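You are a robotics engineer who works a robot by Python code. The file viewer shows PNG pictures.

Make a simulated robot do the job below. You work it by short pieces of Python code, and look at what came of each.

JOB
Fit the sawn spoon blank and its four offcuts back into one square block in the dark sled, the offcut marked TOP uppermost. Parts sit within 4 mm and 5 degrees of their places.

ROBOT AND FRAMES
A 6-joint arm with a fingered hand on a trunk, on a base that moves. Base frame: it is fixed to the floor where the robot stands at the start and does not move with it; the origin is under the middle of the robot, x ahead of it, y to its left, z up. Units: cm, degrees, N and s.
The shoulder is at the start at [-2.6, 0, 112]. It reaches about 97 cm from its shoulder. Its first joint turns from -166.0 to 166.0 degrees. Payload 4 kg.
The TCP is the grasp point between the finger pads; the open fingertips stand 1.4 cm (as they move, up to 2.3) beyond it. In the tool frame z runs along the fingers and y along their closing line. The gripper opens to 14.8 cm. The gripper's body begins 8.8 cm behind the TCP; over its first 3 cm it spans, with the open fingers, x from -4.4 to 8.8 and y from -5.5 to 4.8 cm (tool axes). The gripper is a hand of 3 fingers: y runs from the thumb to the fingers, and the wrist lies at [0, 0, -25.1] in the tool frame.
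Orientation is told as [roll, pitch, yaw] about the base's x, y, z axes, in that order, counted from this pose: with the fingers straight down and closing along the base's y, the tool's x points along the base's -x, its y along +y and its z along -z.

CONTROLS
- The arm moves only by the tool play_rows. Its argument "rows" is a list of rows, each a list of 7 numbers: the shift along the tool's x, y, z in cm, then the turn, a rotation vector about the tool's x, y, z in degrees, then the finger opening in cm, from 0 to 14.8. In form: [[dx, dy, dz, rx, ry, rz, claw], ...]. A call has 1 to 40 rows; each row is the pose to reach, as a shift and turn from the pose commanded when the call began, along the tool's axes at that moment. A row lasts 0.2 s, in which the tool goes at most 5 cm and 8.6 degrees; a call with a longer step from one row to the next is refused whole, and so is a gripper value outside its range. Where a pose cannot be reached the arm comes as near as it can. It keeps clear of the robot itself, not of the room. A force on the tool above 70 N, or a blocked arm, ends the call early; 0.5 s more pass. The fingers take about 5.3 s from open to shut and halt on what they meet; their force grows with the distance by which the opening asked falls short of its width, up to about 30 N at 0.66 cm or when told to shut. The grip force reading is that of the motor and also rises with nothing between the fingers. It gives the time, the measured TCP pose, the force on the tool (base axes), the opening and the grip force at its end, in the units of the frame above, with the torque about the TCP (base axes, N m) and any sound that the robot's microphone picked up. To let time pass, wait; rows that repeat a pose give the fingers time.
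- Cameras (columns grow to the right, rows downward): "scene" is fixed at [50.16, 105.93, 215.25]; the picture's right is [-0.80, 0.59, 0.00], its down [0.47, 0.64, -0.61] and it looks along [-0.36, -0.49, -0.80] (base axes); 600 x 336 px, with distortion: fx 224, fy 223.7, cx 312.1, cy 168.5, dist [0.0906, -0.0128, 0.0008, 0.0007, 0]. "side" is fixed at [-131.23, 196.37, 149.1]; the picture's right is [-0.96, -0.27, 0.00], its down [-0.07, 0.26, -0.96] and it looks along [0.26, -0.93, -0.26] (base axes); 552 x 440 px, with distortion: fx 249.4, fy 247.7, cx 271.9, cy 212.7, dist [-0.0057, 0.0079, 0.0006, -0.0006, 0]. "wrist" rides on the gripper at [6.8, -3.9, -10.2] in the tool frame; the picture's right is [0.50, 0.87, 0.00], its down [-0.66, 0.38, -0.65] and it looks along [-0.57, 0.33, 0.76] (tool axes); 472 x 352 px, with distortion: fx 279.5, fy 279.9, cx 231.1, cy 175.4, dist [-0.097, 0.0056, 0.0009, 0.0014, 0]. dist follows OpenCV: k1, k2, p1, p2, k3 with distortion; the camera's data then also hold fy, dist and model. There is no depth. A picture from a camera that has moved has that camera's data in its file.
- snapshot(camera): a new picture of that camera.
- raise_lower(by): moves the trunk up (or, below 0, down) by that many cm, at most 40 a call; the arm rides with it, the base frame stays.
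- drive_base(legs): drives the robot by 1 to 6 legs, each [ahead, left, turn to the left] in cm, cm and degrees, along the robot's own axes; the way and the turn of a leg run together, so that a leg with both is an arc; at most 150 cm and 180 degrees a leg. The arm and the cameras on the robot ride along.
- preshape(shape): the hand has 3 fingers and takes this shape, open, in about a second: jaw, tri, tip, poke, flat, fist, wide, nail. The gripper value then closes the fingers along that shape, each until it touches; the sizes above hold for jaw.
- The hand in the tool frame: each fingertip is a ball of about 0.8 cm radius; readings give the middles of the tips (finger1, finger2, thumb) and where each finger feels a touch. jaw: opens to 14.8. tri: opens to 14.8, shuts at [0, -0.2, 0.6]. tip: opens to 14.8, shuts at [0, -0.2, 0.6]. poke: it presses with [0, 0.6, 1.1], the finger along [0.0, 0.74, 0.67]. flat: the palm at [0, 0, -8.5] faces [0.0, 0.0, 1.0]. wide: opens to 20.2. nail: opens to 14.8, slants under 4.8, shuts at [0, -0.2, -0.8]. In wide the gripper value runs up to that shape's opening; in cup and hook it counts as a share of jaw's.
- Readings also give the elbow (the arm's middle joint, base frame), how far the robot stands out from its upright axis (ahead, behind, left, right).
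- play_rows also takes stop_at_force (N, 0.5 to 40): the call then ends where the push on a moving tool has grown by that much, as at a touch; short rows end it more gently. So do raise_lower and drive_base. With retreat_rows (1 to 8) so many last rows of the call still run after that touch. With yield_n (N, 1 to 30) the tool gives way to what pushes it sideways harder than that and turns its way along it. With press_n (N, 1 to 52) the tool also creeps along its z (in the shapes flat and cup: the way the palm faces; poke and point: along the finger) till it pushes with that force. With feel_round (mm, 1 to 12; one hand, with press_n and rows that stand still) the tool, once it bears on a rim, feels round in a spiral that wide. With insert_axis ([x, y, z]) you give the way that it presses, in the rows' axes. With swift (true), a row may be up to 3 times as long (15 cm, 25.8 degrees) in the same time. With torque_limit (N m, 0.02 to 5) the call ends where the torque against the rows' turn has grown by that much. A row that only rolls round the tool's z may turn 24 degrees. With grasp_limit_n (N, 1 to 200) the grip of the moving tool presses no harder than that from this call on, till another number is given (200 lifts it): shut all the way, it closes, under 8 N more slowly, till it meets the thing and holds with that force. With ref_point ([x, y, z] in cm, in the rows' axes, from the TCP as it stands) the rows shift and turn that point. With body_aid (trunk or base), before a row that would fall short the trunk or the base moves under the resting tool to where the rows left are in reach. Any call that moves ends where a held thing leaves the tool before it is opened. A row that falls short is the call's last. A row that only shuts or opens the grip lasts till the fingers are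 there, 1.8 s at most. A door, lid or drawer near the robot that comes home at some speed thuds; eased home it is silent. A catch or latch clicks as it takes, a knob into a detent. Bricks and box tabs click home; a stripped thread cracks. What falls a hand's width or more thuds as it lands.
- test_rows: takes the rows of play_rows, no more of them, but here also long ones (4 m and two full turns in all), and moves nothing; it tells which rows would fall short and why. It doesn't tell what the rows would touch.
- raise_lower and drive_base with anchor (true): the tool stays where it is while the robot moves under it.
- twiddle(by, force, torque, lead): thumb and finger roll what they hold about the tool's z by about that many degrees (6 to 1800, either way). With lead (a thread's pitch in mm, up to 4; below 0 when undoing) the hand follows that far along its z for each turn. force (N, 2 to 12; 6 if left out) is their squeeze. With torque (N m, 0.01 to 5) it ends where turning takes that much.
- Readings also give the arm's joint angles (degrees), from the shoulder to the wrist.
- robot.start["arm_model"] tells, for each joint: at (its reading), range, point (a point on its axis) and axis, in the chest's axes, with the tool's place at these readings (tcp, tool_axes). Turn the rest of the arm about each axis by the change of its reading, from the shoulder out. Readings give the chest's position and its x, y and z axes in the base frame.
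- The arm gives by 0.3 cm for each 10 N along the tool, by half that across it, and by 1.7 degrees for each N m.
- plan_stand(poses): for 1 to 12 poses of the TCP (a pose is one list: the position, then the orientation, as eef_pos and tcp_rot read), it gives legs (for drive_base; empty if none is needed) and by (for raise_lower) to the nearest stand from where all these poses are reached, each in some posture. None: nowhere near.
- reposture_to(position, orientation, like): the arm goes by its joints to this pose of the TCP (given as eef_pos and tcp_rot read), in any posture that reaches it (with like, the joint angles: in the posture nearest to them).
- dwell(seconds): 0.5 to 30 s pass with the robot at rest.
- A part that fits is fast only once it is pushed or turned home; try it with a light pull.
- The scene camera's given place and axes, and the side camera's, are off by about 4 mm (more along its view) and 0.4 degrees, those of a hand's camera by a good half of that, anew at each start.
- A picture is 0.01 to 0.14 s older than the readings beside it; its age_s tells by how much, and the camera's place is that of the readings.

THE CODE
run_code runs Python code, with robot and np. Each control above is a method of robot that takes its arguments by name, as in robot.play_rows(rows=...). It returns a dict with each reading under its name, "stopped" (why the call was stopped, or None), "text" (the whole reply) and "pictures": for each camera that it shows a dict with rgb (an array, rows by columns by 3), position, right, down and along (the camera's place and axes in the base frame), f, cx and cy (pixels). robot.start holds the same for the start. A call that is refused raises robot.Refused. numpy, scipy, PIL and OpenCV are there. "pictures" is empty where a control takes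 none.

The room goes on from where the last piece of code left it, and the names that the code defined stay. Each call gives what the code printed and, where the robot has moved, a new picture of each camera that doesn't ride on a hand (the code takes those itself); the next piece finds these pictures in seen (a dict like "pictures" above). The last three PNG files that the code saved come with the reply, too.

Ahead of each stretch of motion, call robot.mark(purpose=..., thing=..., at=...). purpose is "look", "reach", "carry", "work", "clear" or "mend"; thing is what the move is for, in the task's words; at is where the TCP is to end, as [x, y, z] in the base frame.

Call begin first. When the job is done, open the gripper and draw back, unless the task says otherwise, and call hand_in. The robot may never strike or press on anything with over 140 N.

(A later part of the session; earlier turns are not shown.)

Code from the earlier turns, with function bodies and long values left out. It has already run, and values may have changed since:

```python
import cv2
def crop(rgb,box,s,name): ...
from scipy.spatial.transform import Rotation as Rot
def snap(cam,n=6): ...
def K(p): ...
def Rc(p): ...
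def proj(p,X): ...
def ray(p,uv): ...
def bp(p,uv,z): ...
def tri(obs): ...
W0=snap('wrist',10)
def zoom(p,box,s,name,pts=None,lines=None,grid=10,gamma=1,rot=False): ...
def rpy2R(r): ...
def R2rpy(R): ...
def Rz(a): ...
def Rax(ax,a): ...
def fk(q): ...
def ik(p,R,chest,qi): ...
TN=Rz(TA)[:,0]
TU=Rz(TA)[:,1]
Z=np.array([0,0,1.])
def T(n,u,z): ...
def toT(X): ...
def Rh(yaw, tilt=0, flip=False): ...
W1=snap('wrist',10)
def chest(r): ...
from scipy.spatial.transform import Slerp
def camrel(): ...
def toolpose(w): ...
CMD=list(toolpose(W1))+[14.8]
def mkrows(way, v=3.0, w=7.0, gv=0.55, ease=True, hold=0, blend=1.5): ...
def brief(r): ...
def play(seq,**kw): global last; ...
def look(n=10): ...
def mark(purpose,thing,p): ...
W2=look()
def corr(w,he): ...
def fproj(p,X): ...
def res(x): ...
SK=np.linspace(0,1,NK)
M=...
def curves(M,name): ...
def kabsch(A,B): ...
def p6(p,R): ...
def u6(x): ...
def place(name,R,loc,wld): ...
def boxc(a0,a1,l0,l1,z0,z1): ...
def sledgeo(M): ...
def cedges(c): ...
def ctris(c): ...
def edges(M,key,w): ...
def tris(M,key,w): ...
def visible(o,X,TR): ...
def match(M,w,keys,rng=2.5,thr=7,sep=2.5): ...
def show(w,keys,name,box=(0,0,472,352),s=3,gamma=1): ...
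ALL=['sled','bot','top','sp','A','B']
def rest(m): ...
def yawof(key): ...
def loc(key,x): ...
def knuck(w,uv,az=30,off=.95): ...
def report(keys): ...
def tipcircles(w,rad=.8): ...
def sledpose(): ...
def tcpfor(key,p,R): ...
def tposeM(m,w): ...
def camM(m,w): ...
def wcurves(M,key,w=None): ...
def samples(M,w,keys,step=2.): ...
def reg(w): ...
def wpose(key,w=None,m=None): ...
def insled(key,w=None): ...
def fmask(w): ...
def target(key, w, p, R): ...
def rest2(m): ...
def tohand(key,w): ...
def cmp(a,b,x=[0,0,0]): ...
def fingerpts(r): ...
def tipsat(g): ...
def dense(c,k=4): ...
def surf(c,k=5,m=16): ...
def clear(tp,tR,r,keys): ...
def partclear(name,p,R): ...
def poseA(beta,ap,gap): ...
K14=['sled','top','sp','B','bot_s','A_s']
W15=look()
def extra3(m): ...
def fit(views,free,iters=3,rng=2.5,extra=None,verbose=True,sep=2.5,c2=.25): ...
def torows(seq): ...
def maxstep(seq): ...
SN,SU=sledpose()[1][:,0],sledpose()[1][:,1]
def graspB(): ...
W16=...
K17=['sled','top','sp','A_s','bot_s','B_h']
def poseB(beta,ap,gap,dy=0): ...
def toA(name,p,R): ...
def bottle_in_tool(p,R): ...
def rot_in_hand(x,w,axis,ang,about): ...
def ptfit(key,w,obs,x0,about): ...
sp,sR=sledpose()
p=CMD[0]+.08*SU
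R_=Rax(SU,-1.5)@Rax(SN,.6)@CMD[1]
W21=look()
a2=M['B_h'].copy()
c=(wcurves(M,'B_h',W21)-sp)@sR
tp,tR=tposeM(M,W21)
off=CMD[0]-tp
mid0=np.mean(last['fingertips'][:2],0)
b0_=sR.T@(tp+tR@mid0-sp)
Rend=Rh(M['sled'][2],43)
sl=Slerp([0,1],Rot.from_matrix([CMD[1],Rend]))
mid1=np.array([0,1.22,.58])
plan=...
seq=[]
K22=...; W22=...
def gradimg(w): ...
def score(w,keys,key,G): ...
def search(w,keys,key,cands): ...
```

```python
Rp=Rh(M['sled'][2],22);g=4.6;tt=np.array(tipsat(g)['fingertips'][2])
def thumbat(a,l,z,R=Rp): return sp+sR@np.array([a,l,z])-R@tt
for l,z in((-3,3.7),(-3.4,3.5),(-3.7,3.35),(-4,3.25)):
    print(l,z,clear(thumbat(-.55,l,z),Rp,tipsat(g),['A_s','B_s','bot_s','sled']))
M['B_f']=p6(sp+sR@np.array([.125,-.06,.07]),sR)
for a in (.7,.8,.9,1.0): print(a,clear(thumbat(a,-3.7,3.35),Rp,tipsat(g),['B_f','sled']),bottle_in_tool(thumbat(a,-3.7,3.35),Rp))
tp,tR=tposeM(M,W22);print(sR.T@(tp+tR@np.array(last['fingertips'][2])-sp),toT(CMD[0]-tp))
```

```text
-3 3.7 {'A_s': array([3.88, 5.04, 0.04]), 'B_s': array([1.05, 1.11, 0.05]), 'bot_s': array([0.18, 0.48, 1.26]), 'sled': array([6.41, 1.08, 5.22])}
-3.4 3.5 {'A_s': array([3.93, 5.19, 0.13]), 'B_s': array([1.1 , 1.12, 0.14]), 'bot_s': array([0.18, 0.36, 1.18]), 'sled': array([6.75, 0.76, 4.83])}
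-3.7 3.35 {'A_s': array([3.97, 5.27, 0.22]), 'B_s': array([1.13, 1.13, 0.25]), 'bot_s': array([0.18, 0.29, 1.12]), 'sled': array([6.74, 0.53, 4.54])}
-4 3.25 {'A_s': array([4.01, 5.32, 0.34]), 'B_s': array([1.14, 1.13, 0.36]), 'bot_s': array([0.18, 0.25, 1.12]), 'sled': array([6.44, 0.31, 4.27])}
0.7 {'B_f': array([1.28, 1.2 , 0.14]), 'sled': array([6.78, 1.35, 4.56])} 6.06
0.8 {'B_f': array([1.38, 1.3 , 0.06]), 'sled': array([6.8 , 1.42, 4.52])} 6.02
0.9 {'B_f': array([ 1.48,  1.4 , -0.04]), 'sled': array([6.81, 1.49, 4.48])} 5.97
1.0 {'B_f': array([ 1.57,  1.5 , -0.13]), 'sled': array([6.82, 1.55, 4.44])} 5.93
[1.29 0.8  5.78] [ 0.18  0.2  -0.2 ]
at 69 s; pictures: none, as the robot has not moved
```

```python
Rp=Rh(M['sled'][2],18);g=5.2;tt=np.array(tipsat(g)['fingertips'][2]);off=np.array([.06,.08,-.1])
def thumbat(a,l,z,R): return sp+sR@np.array([a,l,z])-R@tt+off
seq=mkrows([(thumbat(-.55,-3.55,5.4,Rp),Rp,g),(thumbat(-.55,-3.55,3.45,Rp),Rp,g,.7)],v=1.2,w=5)
cl=np.array([np.r_[tuple(clear(p-off,R,tipsat(g_),['A_s','B_s','bot_s','sled']).values())] for p,R,g_ in seq]);print(cl.min(0))
for a in (.7,.8,.9): print(a,clear(thumbat(a,-3.55,3.45,Rp)-off,Rp,tipsat(g),['B_f']))
if cl.min()>.1:
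    mark('work','far side offcut',thumbat(.8,-3.55,3.45,Rp))
    r=play(seq)
    W23=look(4);fit([(W23,K22)],[],2,rng=4);tp,tR=tposeM(M,W23);print('thumb',sR.T@(tp+tR@np.array(last['fingertips'][2])-sp))
    if np.linalg.norm(r['contact_force'])<3:
        r=play([(thumbat(a,-3.55,3.45,Rp),Rp,g) for a in(-.35,-.1,.15,.4,.6,.72,.82,.9)],stop_at_force=3)
    W24=look()
    search(W24,['sled','A_s','B_s'],'B_s',[p6(sp+sR@np.array([a,-.03,.07]),sR@Rz(y)) for a in np.arange(-.8,.3,.1) for y in np.arange(-1,3.1,.5)])
    fit([(W24,K22)],['B_s','A_s'],3);insled('B_s');insled('A_s');print(M[W24['id']],clear(*tposeM(M,W24),last,['B_s']));show(W24,K22,'c.png')
```

```text
[4.21 4.3  0.18 1.26 1.34 0.2  0.72 0.89 1.17 3.94 0.77 4.67]
0.7 {'B_f': array([1.77, 1.74, 0.09])}
0.8 {'B_f': array([ 1.87,  1.84, -0.01])}
0.9 {'B_f': array([ 1.97,  1.94, -0.1 ])}
t 71.6 T[57.19 12.79 86.36] rot [-18.5, -0.2, -70.6] F [-0.3, -0.3, -0.3] M [-0.01, 0.03, -0.02] w 5.14 gf 0.0
 tips [[2.89, 1.72, 0.55], [-2.89, 1.67, 0.67], [0.01, -3.23, 0.54]] q [-1.4, 38.8, 0.0, 95.0, -7.0, 56.0, -12.8] stopped None 
  ["joints allow a turn about the tool's z of: [180.0, -160.0]", 'stops so far: 1']
cam-based tcp [57.01 12.87 86.47] minus cmd [-0.12 -0.14  0.23] rot err [-0.21  0.34 -0.2 ]
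n 808 rms 0.29
thumb [-0.37 -3.56  3.46]
t 73.5 T[58.42 12.79 86.43] rot [-18.5, -0.2, -70.6] F [-0.8, 0.0, -0.1] M [-0.02, -0.04, 0.04] w 5.21 gf 0.2
 tips [[2.89, 1.72, 0.55], [-2.89, 1.67, 0.67], [0.05, -3.41, 0.56]] q [-1.9, 40.3, 0.0, 91.6, -6.8, 58.0, -12.6] stopped None 
  ['touch: [-, -, [0.26, -2.77, 0.58]]', "joints allow a turn about the tool's z of: [180.0, -160.0]", 'stops so far: 1']
cam-based tcp [58.5  12.88 86.36] minus cmd [-0.09 -0.11  0.13] rot err [-0.16  0.38 -0.22]
best 5.548953023095771 2.05782718604578
n 874 rms 0.206
B_s in sled frame [0.1  0.07 0.18] rot [ 0.13 -0.01 -0.06]
A_s in sled frame [-0.09  0.02  0.13] rot [ 0.36  0.37 -0.22]
[-0.08  0.06  0.05 -0.03 -0.04  0.06] {'B_s': array([ 1.96,  1.85, -0.08])}
at 73 s; pictures: scene, side, c.png
```

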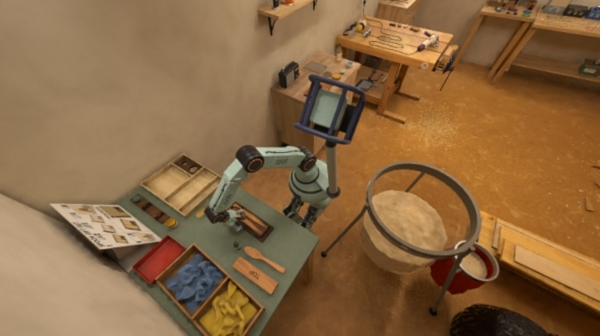

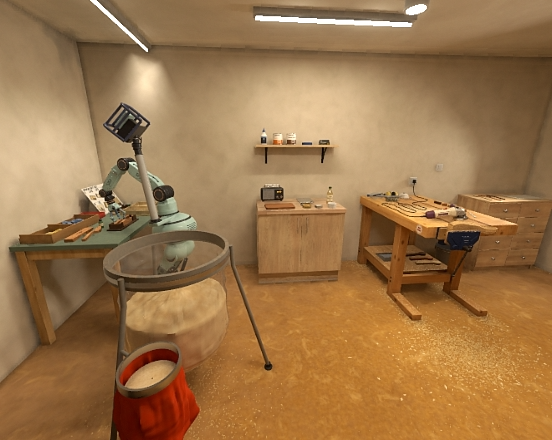

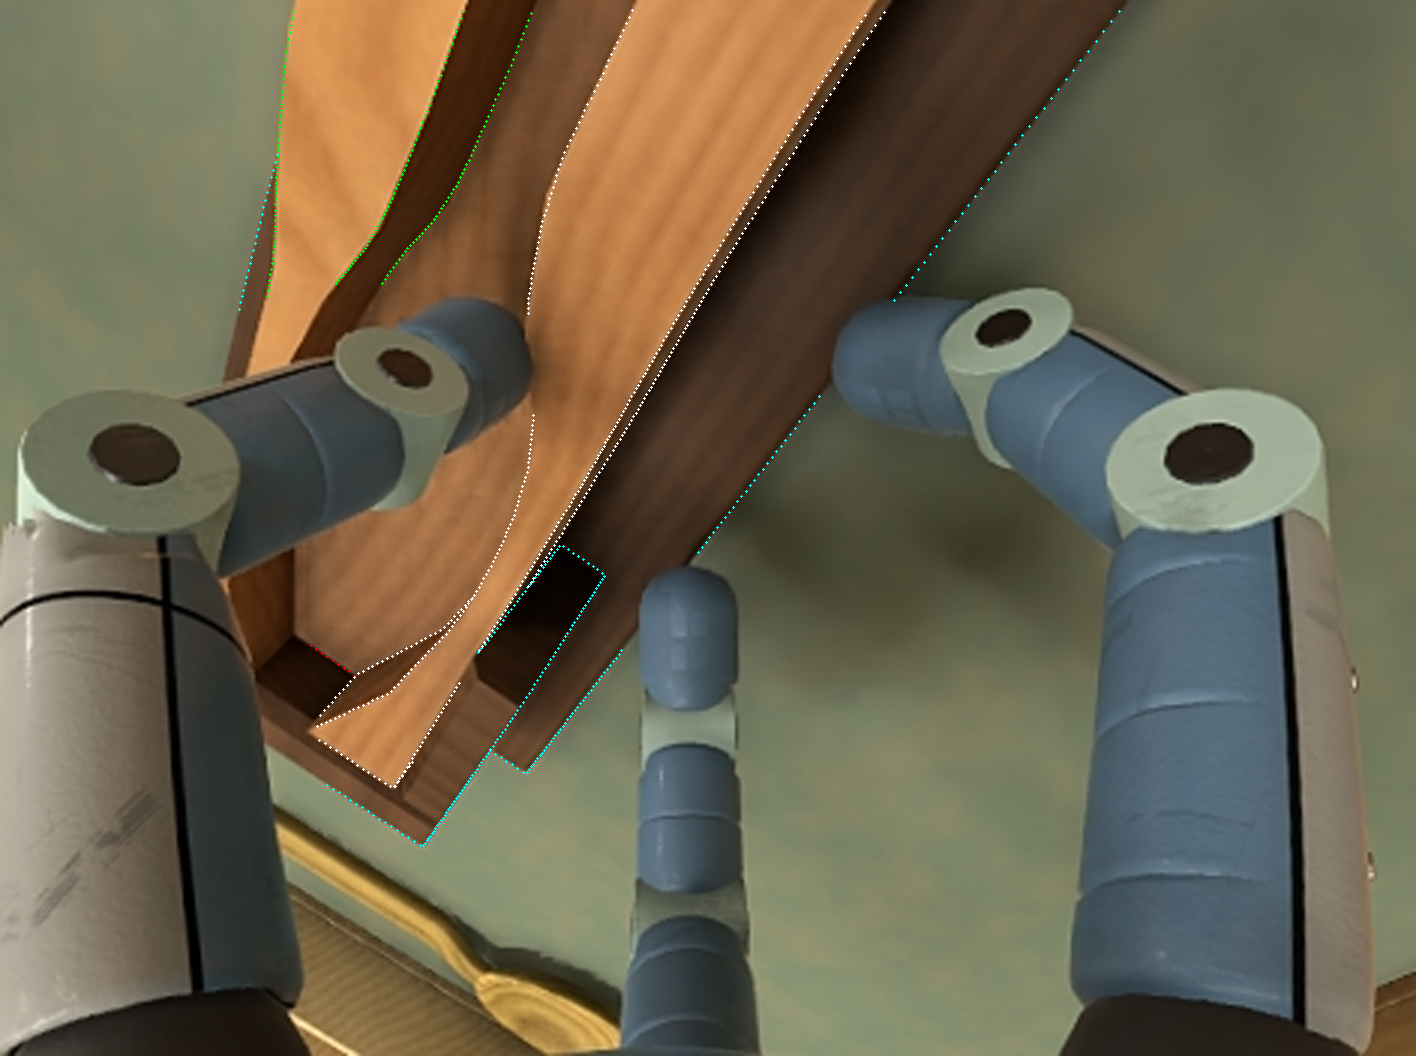

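```python
ms=M['b']*M['th'];ms[[0,-1]]*=.5;print('spoon com s',(ms*SK*26).sum()/ms.sum())
ms=M['H'][0]-M['h']-M['th'];ms[[0,-1]]*=.5;print('top com s',(ms*SK*26).sum()/ms.sum(),M['H'][0]-M['h']-M['th'])
def graspS():
    R=Rh(yawof('sp')+2);return loc('sp',[0.03,0,4.06-.58])-R@np.array([0,-.52,.6]),R
gS,RS=graspS();p0=CMD[0]
seq=mkrows([(p0-.45*SN-.2*SU+.1*Z,CMD[1],5.2,.35),(p0-.5*SN-.2*SU+1.5*Z,CMD[1],5.2,1.),(p0+4.8*Z+1.5*SU,Rh(M['sled'][2],10),5.2,2),(T(60.5,28,92.5),Rh(24),4.8),(gS+4.8*Z-1.5*TN-1.5*TU,RS,4.6),(gS+3.3*Z,RS,4.6,1.5)],hold=1)
tx=robot.test_rows(rows=torows(seq+[(gS,RS,4.6)]))['text'];print(len(seq),tx)
cl=np.array([np.r_[tuple(clear(p,R,tipsat(g_),['A_s','B_s','sp','sled']).values())] for p,R,g_ in seq]);print(cl.min(1))
mark('reach','spoon blank',gS)
r=play(seq);W25=look();fit([(W25,K22)],[],3,rng=5,c2=2);fit([(W25,K22)],[],2);print(M[W25['id']]);show(W25,K22,'c.png')
zoom(snap('scene'),(210,190,290,255),14,'b.png',gamma=.8)
```

```text
spoon com s 11.083981609645578
top com s 13.27170804663453 [1.3  1.54 1.81 1.99 2.21 2.36 2.45 2.5  2.52 2.37 2.05 1.77 1.51 1.36 1.34 1.3  1.43 1.57 1.7  1.87 2.04 2.2  2.31 2.44 2.5  2.49 2.5 ]
18 every row is in reach
fingertips at the last pose, as now bent (base frame): [[48.7, 64.1, 84.7], [51.4, 59.0, 84.7], [45.6, 59.2, 84.7]]
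[-0.03  0.16  0.47  1.13  1.94  2.52  2.81  3.28  3.47  3.26  2.94  2.74  4.32  3.52  2.76  2.35  2.19  2.19]
t 77.1 T[67.02 39.86 88.55] rot [-0.3, 0.1, -62.2] F [-0.2, -0.3, 0.1] M [-0.03, -0.04, -0.01] w 4.74 gf 0.0
 tips [[2.7, 1.53, 0.6], [-2.69, 1.65, 0.67], [-0.03, -3.12, 0.65]] q [-30.8, 36.2, 0.0, 95.0, -5.8, 42.5, 7.3] stopped None 
  ["joints allow a turn about the tool's z of: [160.0, -180.0]", 'stops so far: 1']
cam-based tcp [66.89 39.86 88.59] minus cmd [-0.03 -0.08  0.08] rot err [ 0.05  0.3  -0.21]
n 709 rms 0.438
n 710 rms 0.28
[0.04 0.1  0.   0.08 0.01 0.07]
at 77 s; pictures: scene, side, c.png, b.png
```

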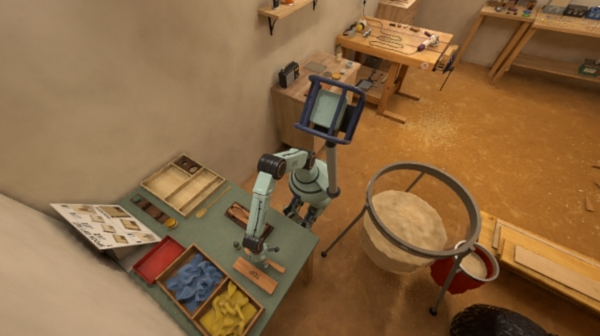

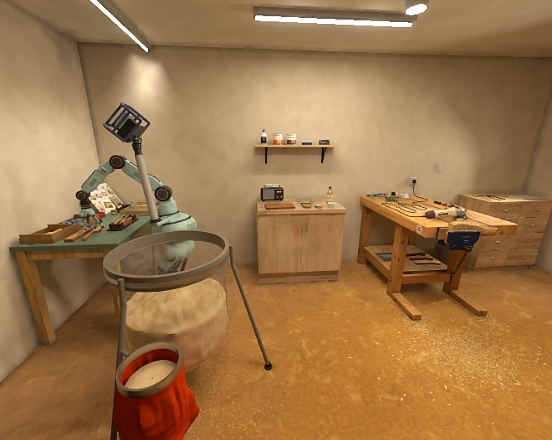

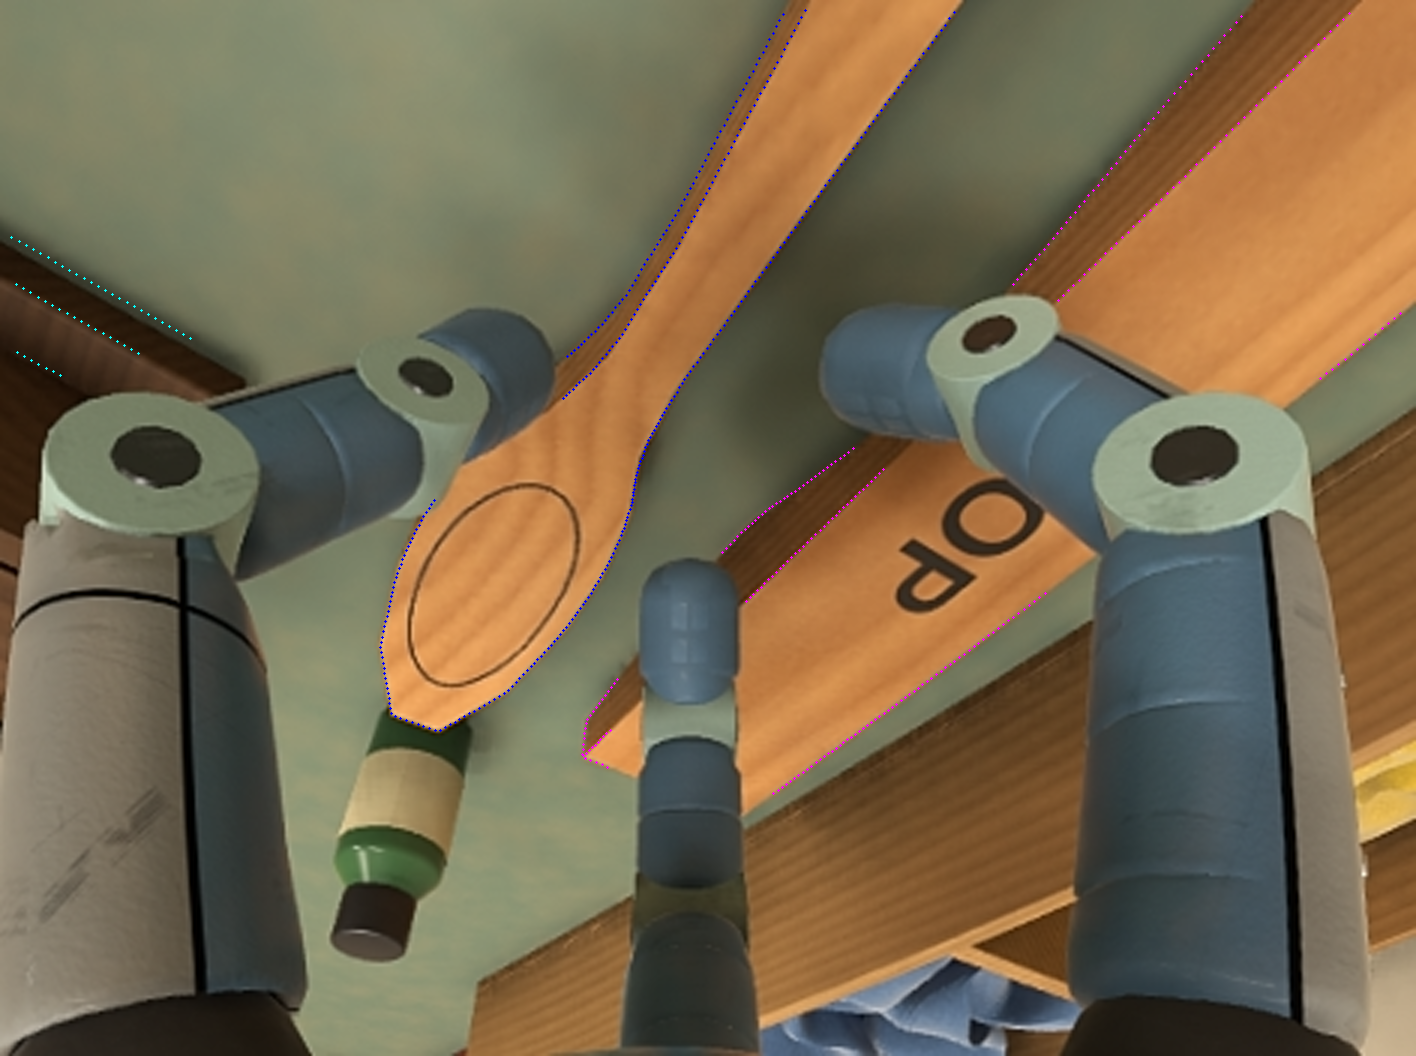

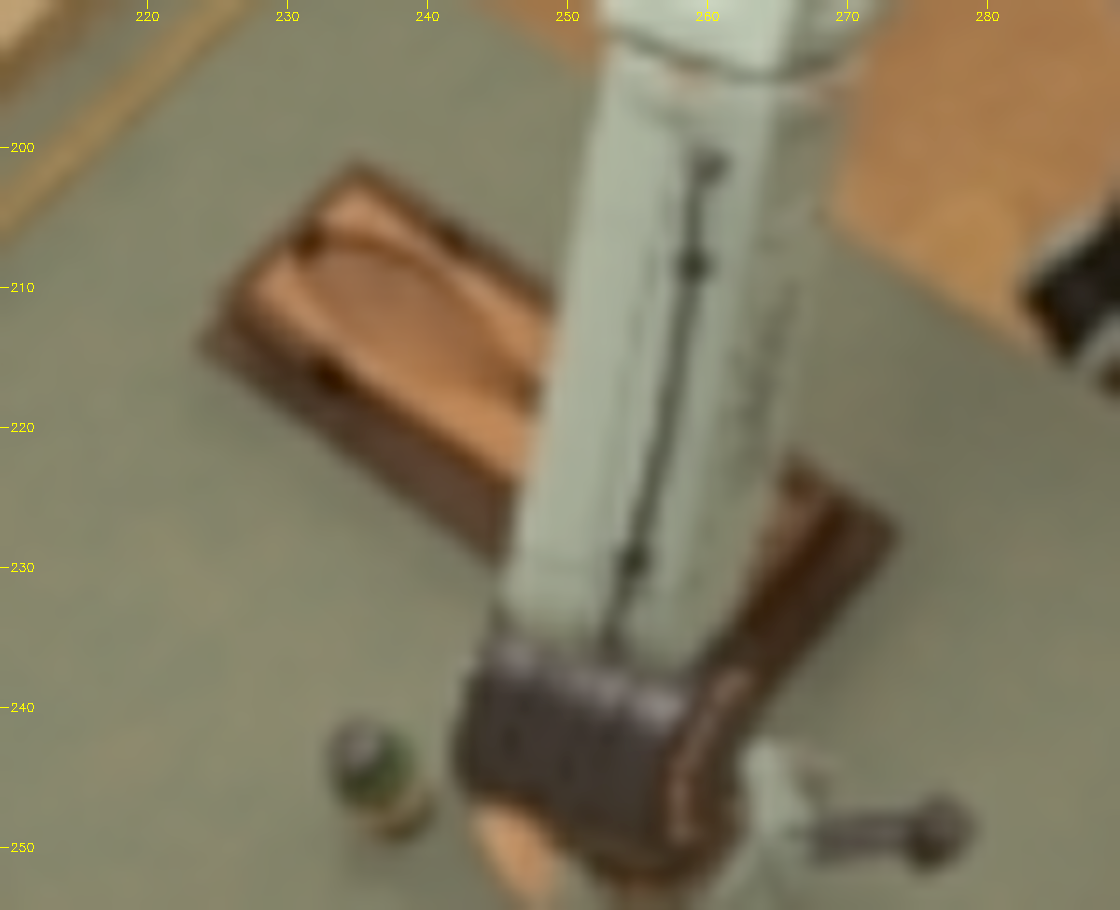

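```python
fit([(W25,K22),(W1,ALL),(W2,ALL),(W0,ALL)],['sp','top'],2,extra=rest);report(['sp','top'])
RS=Rh(yawof('sp')+.7);gS=loc('sp',[0.0,.55,4.06-.64])-RS@np.array([0,-.48,.6])-M[W25['id']][:3]-.04*Z
r=play(mkrows([(gS,RS,4.6)],v=1.0))
W26=look(6);fit([(W26,K22)],[],3,rng=4);print(M[W26['id']])
r=play([(CMD[0],CMD[1],0.5)]*2,grasp_limit_n=11)
W27=look();K27=['sled','top','A_s','B_s','bot_s','sp_h']
reg(W27);M[W27['id']]=M[W26['id']].copy()
tohand('sp',W27);s0=M['sp_h'].copy();fit([(W27,K27)],['sp_h'],4,rng=6,c2=3);fit([(W27,K27)],['sp_h'],2)
cmp(s0,M['sp_h'],[0,.55,3.4]);hp,hR=u6(M['sp_h']);print('tips in part',(np.array(last['fingertips'])-hp)@hR);show(W27,K27,'c.png')
```

```text
n 4241 rms 0.253
sp [66.4  39.86 81.12] yaw 25.95 rest [ 0.   -0.37 -0.  ]
top [74.85 40.71 79.21] yaw 22.97 rest [ 0.02 -0.17 -0.  ]
t 78.7 T[66.69 40.12 85.16] rot [-0.3, 0.1, -63.3] F [0.1, 1.1, -0.7] M [0.0, -0.05, 0.0] w 4.74 gf 0.1
 tips [[2.7, 1.53, 0.6], [-2.69, 1.65, 0.67], [-0.03, -3.12, 0.65]] q [-30.9, 39.5, 0.0, 95.5, -6.3, 38.6, 9.1] stopped None 
  ["joints allow a turn about the tool's z of: [160.0, -180.0]", 'stops so far: 1']
cam-based tcp [66.65 40.22 85.18] minus cmd [-0.08 -0.17  0.09] rot err [0.06 0.32 0.06]
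n 797 rms 0.296
[-0.02  0.07  0.05  0.11  0.03  0.1 ]
t 80.0 T[66.69 40.12 85.15] rot [-0.3, 0.1, -63.3] F [-0.3, -0.5, 0.8] M [-0.01, 0.05, 0.02] w 2.04 gf 10.9
 tips [[0.69, 0.81, 0.25], [-0.71, 0.74, 0.19], [-0.07, -1.71, 0.53]] q [-30.9, 39.5, 0.0, 95.6, -6.3, 38.5, 9.1] stopped None 
  ['mean force: [-0.05, -0.04, 0.01]', 'touch: [[0.72, 0.31, 0.35], [-0.69, 0.32, 0.3], [-0.01, -1.14, 0.48]]', "joints allow a turn about the tool's z of: [160.0, -180.0]", 'stops so far: 1']
cam-based tcp [66.65 40.22 85.17] minus cmd [-0.07 -0.17  0.08] rot err [0.06 0.3  0.07]
n 605 rms 0.505
n 604 rms 0.269
shift [-0.02 -0.1  -0.07] rot [-3.98 -0.44  0.32]
tips in part [[ 1.24  1.13  3.69]
 [ 1.2  -0.27  3.74]
 [-1.28  0.32  3.6 ]]
at 80 s; pictures: scene, side, c.png
```

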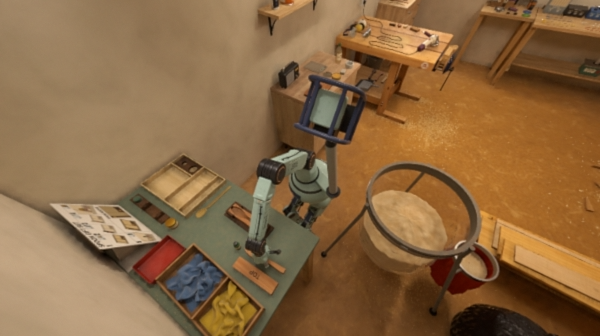

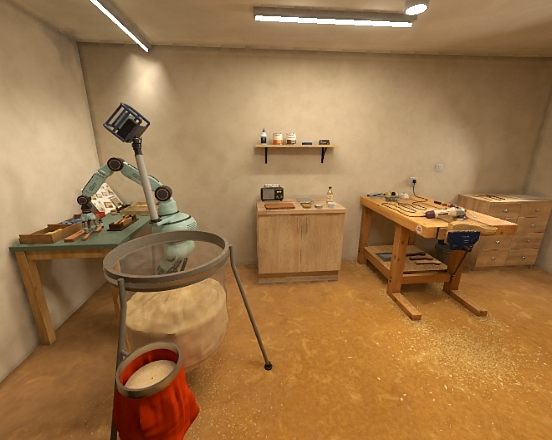

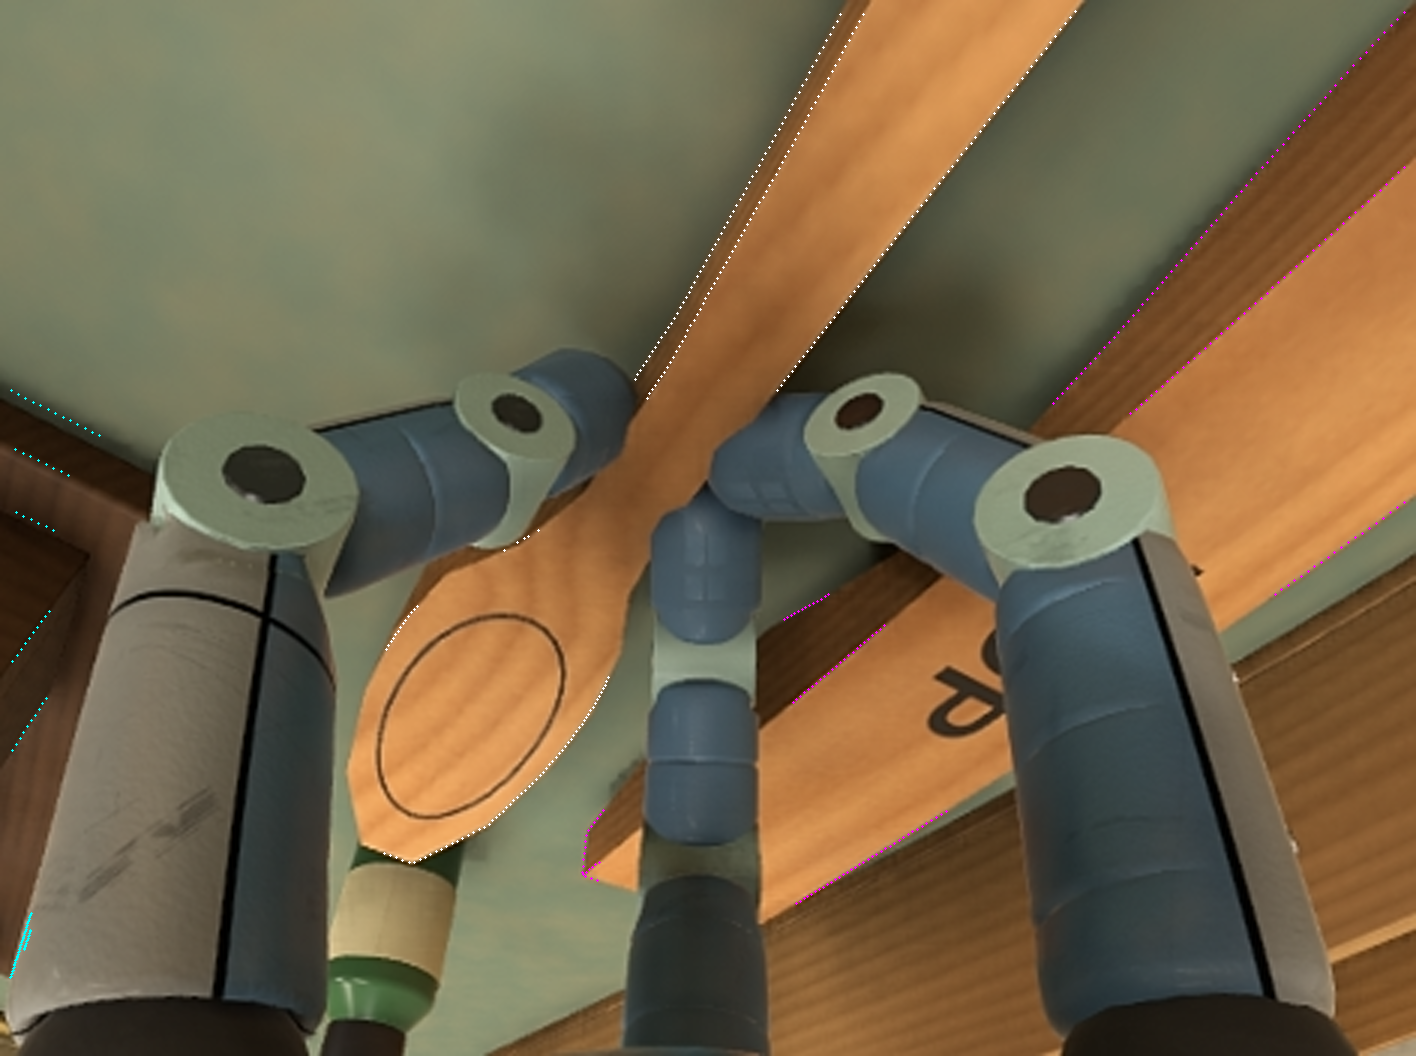

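```python
def fmask(w):
    r=w.get('r',robot.start);C=camM(M,w);tp,tR=tposeM(M,w)
    yy,xx=np.mgrid[:352,:472];D=ray(C,np.c_[xx.ravel(),yy.ravel()]);hit=np.zeros(len(D),bool)
    for F in fingerpts(r):
        for a,b,ra,rb in zip(F[:-1],F[1:],(.85,1.3,1.3),(1.3,1.3,1.0)):
            for f in np.linspace(0,1,9):
                c=tp+tR@(a+f*(b-a))-C['position'];t=D@c;hit|=(t>0)&(c@c-t*t<(ra+f*(rb-ra))**2)
    return hit.reshape(352,472)
W27.pop('mask');fit([(W27,K27)],['sp_h'],2);cmp(s0,M['sp_h'],[0,.55,3.4]);s1=M['sp_h'].copy()
pt,Rt=tcpfor('sp_h',sp+sR@np.array([0,0,4.2]),sR);p0=CMD[0]
mark('carry','spoon blank',pt-2.8*Z)
r=play(mkrows([(p0+1.5*Z-.1*TN,CMD[1],.5,.8),(p0+6*Z-2.5*TN,CMD[1],.5,1.8),(T(57.5,35,94.3),Rt,.5,2.2)],hold=1))
W28=look();fit([(W28,K27)],['sp_h'],4,rng=6,c2=3);fit([(W28,K27)],['sp_h','A_s','B_s'],2);cmp(s1,M['sp_h'],[0,.55,3.4]);insled('A_s');insled('B_s');show(W28,K27,'c.png')
```

```text
n 752 rms 0.279
shift [-0.   -0.1  -0.08] rot [-3.94 -0.45  0.34]
t 82.8 T[57.42 34.79 94.47] rot [-4.8, 0.8, -69.5] F [1.0, 0.9, -1.0] M [0.0, -0.01, -0.02] w 2.01 gf 11.0
 tips [[0.8, 0.71, 0.27], [-0.66, 0.69, 0.15], [-0.09, -1.84, 0.55]] q [-26.3, 20.6, 0.0, 112.0, -3.1, 45.1, 8.1] stopped None 
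  ['touch: [[0.73, 0.12, 0.48], [-0.74, 0.14, 0.48], [-0.05, -1.38, 0.53]]', "joints allow a turn about the tool's z of: [160.0, -180.0]", 'stops so far: 1']
cam-based tcp [57.42 34.93 94.42] minus cmd [-0.08 -0.07  0.12] rot err [ 0.04  0.27 -0.11]
n 751 rms 0.546
n 754 rms 0.309
shift [ 0.02 -0.11  0.03] rot [ 0.2   2.48 -0.81]
A_s in sled frame [-0.22 -0.17  0.39] rot [ 0.37  0.37 -0.21]
B_s in sled frame [0.03 0.39 0.41] rot [ 0.05 -0.02  0.16]
at 83 s; pictures: scene, side, c.png
```

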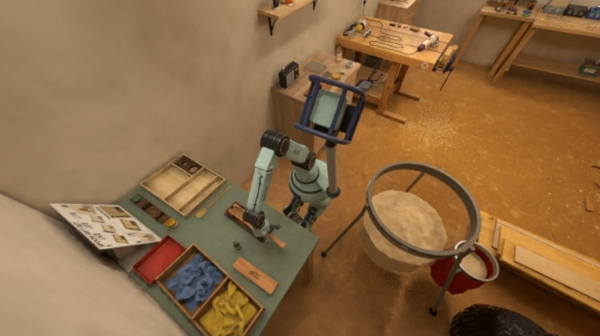

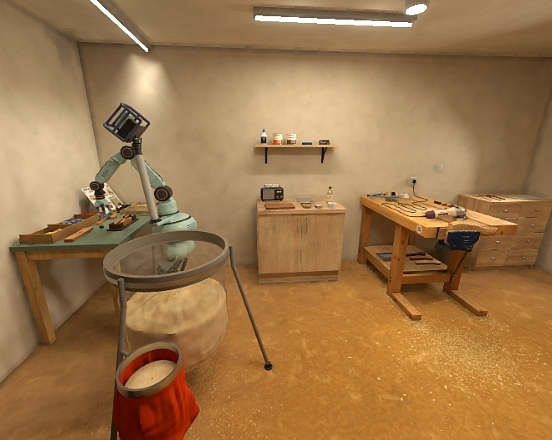

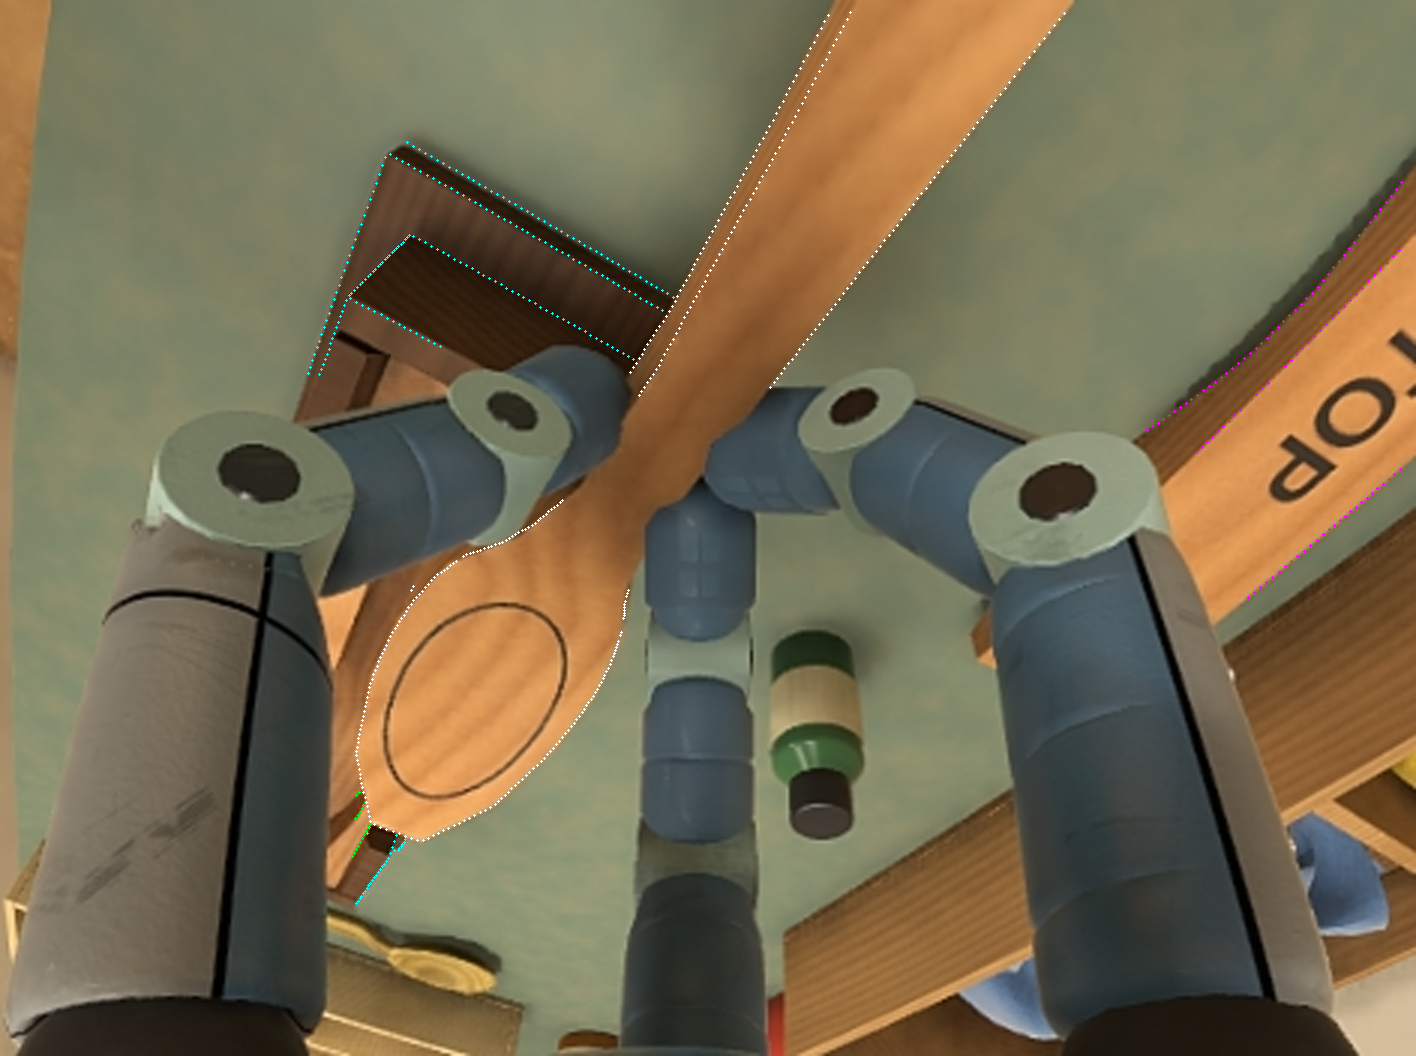

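```python
M['A_s']=p6(sp+sR@np.array([-.1,-.02,.08]),sR);M['B_s']=p6(sp+sR@np.array([.1,.03,.1]),sR)
def seat(keys):
    def f(m):
        o=[]
        for k in keys:
            p,R=u6(m[k]);o+=list(np.degrees(Rot.from_matrix(sR.T@R).as_rotvec())[:2]*20)+[(p[2]-sp[2]-.08)*50]
        return np.array(o)
    return f
fit([(W15,K14),(W16,K14),(W24,K22)],['A_s','B_s'],2,extra=seat(['A_s','B_s']));insled('A_s');insled('B_s')
pt,Rt=tcpfor('sp_h',sp+sR@np.array([0,0,4.3]),sR)
r=play(mkrows([(pt+1.6*Z+3*SU,Rt,.5,2.8),(pt,Rt,.5,1.3)],hold=1))
s2=M['sp_h'].copy();W29=look();fit([(W29,K27)],['sp_h'],4,rng=5,c2=3);fit([(W29,K27)],['sp_h'],2);cmp(s2,M['sp_h'],[0,.55,3.4]);insled('sp_h',W29);print(M[W29['id']],partclear('sp',*wpose('sp_h',W29)));show(W29,K27,'c.png')
```

```text
n 3032 rms 0.27
A_s in sled frame [-0.09 -0.04  0.07] rot [ 0.    0.05 -0.09]
B_s in sled frame [ 0.1  -0.01  0.09] rot [-0.   -0.01 -0.06]
t 85.6 T[54.65 16.81 91.89] rot [-4.5, -2.1, -70.0] F [-0.2, 0.1, -1.2] M [0.03, 0.01, -0.04] w 1.91 gf 10.8
 tips [[0.66, 0.78, 0.18], [-0.66, 0.69, 0.15], [-0.09, -1.84, 0.55]] q [-4.1, 21.5, 0.0, 115.0, -6.0, 39.6, -10.9] stopped None 
  ['touch: [[0.62, 0.32, 0.42], [-0.48, 0.23, 0.36], [-0.07, -1.19, 0.41]]', "joints allow a turn about the tool's z of: [180.0, -160.0]", 'stops so far: 1']
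cam-based tcp [54.63 16.95 91.82] minus cmd [-0.19 -0.02  0.12] rot err [-0.25  0.26  0.05]
n 769 rms 0.566
n 759 rms 0.266
shift [-0.04  0.05  0.  ] rot [-0.88  1.73 -0.28]
sp_h in sled frame [ 0.02 -0.04  4.45] rot [ 1.46 -0.72  0.16]
[ 0.12 -0.02  0.05  0.   -0.12 -0.07] {'floor': np.float64(4.03), 'at': np.float64(-12.9), 'a_bowl': array([-2.17,  2.21]), 'a_handle': array([-1.24,  1.14]), 'l': array([-13.17,  12.96])}
at 86 s; pictures: scene, side, c.png
```

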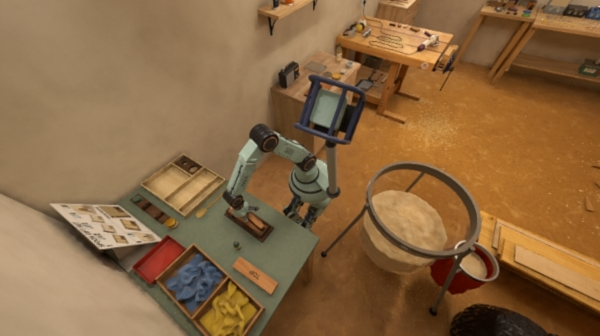

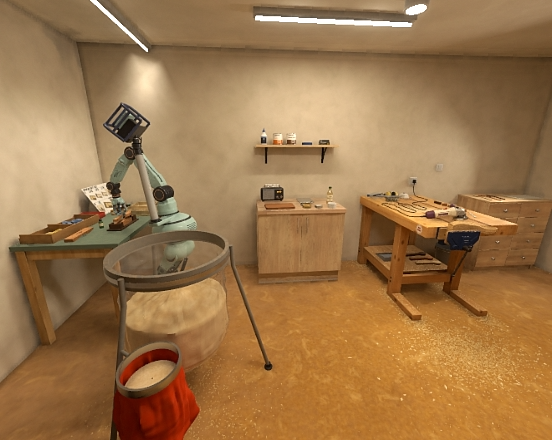

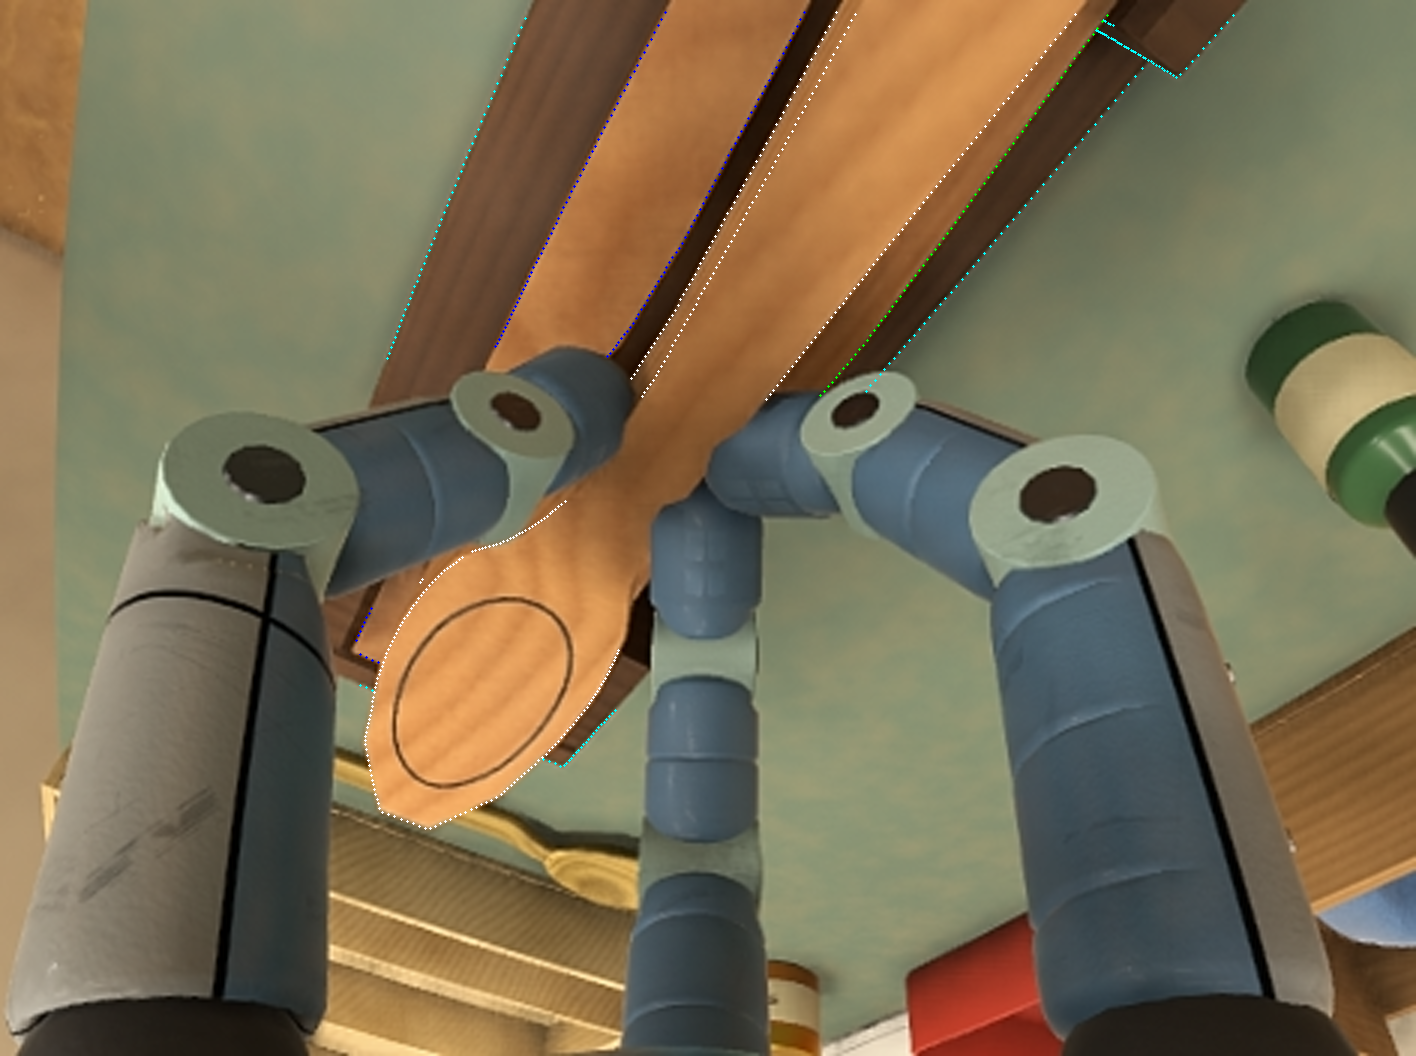

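```python
R_=Rax(SU,.6)@Rax(SN,-2.1)@Rz(-.1)@CMD[1];p=CMD[0]+.1*SU
r=play(mkrows([(p-.9*Z,R_,.5,.45),(p-2.5*Z,R_,.5,.42),(p-3.0*Z,R_,.5,.25)],ease=False,blend=0),stop_at_force=3)
s2=M['sp_h'].copy();W30=look();fit([(W30,K27)],['sp_h'],4,rng=5,c2=3);fit([(W30,K27)],['sp_h'],2);cmp(s2,M['sp_h'],[0,.55,3.4]);insled('sp_h',W30);print(M[W30['id']],partclear('sp',*wpose('sp_h',W30)),clear(*tposeM(M,W30),last,['A_s','B_s']));show(W30,K27,'c.png')
```

```text
t 87.6 T[54.81 17.03 88.83] rot [-5.3, -4.0, -70.1] F [-0.2, 0.3, -0.2] M [0.03, 0.03, -0.03] w 1.91 gf 11.4
 tips [[0.66, 0.78, 0.18], [-0.66, 0.69, 0.15], [-0.09, -1.84, 0.55]] q [-5.4, 25.4, 0.0, 115.2, -10.1, 36.1, -5.9] stopped None 
  ['touch: [[0.65, 0.3, 0.41], [-0.53, 0.34, 0.43], [0.03, -1.15, 0.47]]', "joints allow a turn about the tool's z of: [170.0, -160.0]", 'stops so far: 1']
cam-based tcp [54.82 16.96 88.88] minus cmd [-0.   -0.11  0.18] rot err [-0.1   0.29  0.09]
n 822 rms 0.422
n 825 rms 0.257
shift [0.   0.01 0.02] rot [ 0.23 -0.08  0.01]
sp_h in sled frame [ 0.05 -0.11  1.43] rot [-0.43  0.32  0.1 ]
[ 0.02 -0.01 -0.04  0.07  0.09 -0.06] {'floor': np.float64(1.25), 'at': np.float64(12.9), 'a_bowl': array([-2.11,  2.26]), 'a_handle': array([-1.15,  1.22]), 'l': array([-13.13,  12.94])} {'A_s': array([1.65, 1.65, 0.16]), 'B_s': array([0.19, 0.36, 1.58])}
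at 88 s; pictures: scene, side, c.png
```

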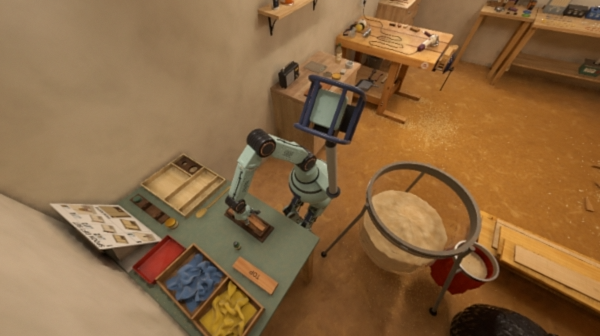

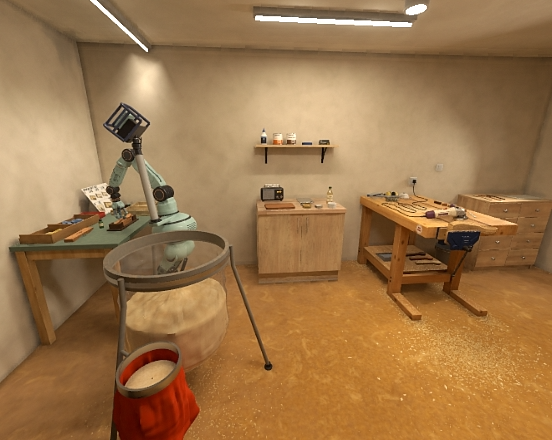

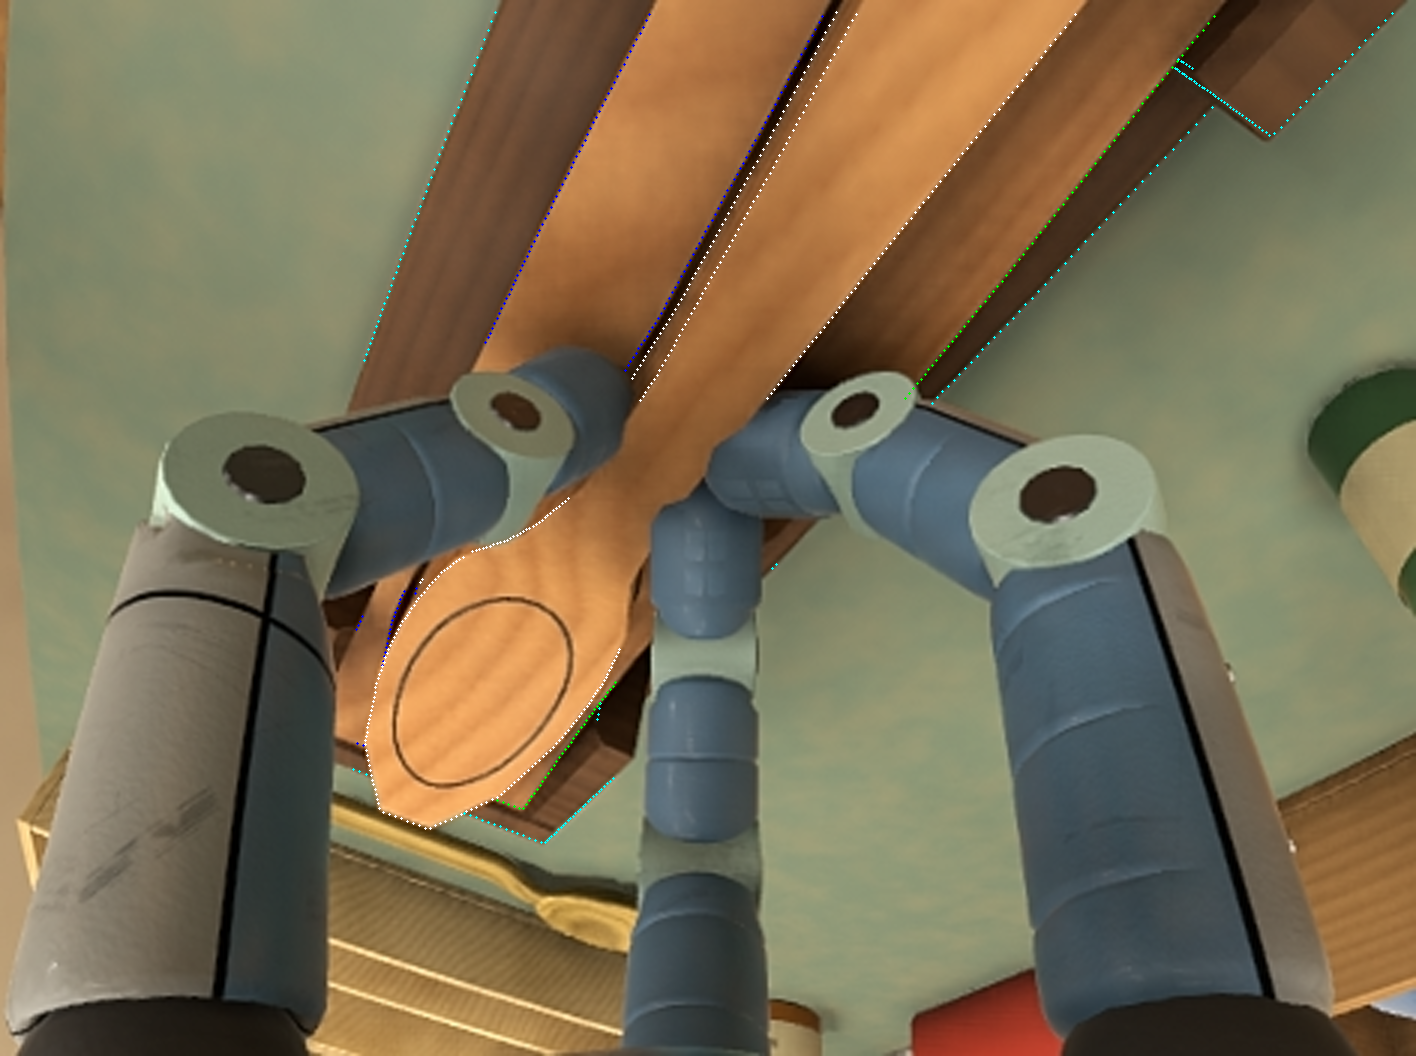

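```python
p=CMD[0]+.06*SU-.03*SN;R_=CMD[1]
mark('clear','spoon blank',p+3*Z)
r=play([(p,R_,2.0),(p+.08*Z,R_,2.4),(p+.25*Z,R_,2.9),(p+.4*Z,R_,3.4),(p+.7*Z,R_,3.9),(p+1.3*Z,R_,4.4),(p+2.0*Z,R_,4.9),(p+2.6*Z,R_,5.4),(p+3*Z,R_,5.9)])
W31=look();M['sp_s']=p6(sp+sR@np.array([0,-.05,.08]),sR);K31=['sled','top','A_s','B_s','bot_s','sp_s']
fit([(W31,K31)],['sp_s'],3,rng=3);insled('sp_s');show(W31,K31,'c.png');zoom(W31,(70,0,400,310),4,'b.png',grid=0)
```

```text
t 90.0 T[54.76 16.84 91.76] rot [-5.3, -4.0, -70.1] F [0.2, -0.3, 0.8] M [-0.01, 0.01, -0.02] w 5.94 gf 0.1
 tips [[3.23, 1.81, 0.64], [-3.25, 1.91, 0.59], [0.01, -3.73, 0.61]] q [-5.4, 21.8, 0.0, 114.8, -9.3, 40.0, -7.0] stopped None 
  ["joints allow a turn about the tool's z of: [180.0, -160.0]", 'stops so far: 1']
cam-based tcp [54.68 16.92 91.71] minus cmd [-0.12 -0.21  0.02] rot err [-0.11  0.28  0.05]
n 787 rms 0.303
sp_s in sled frame [-0.19  1.35  1.82] rot [ 4.56 -1.21  0.76]
at 90 s; pictures: scene, side, c.png, b.png
```

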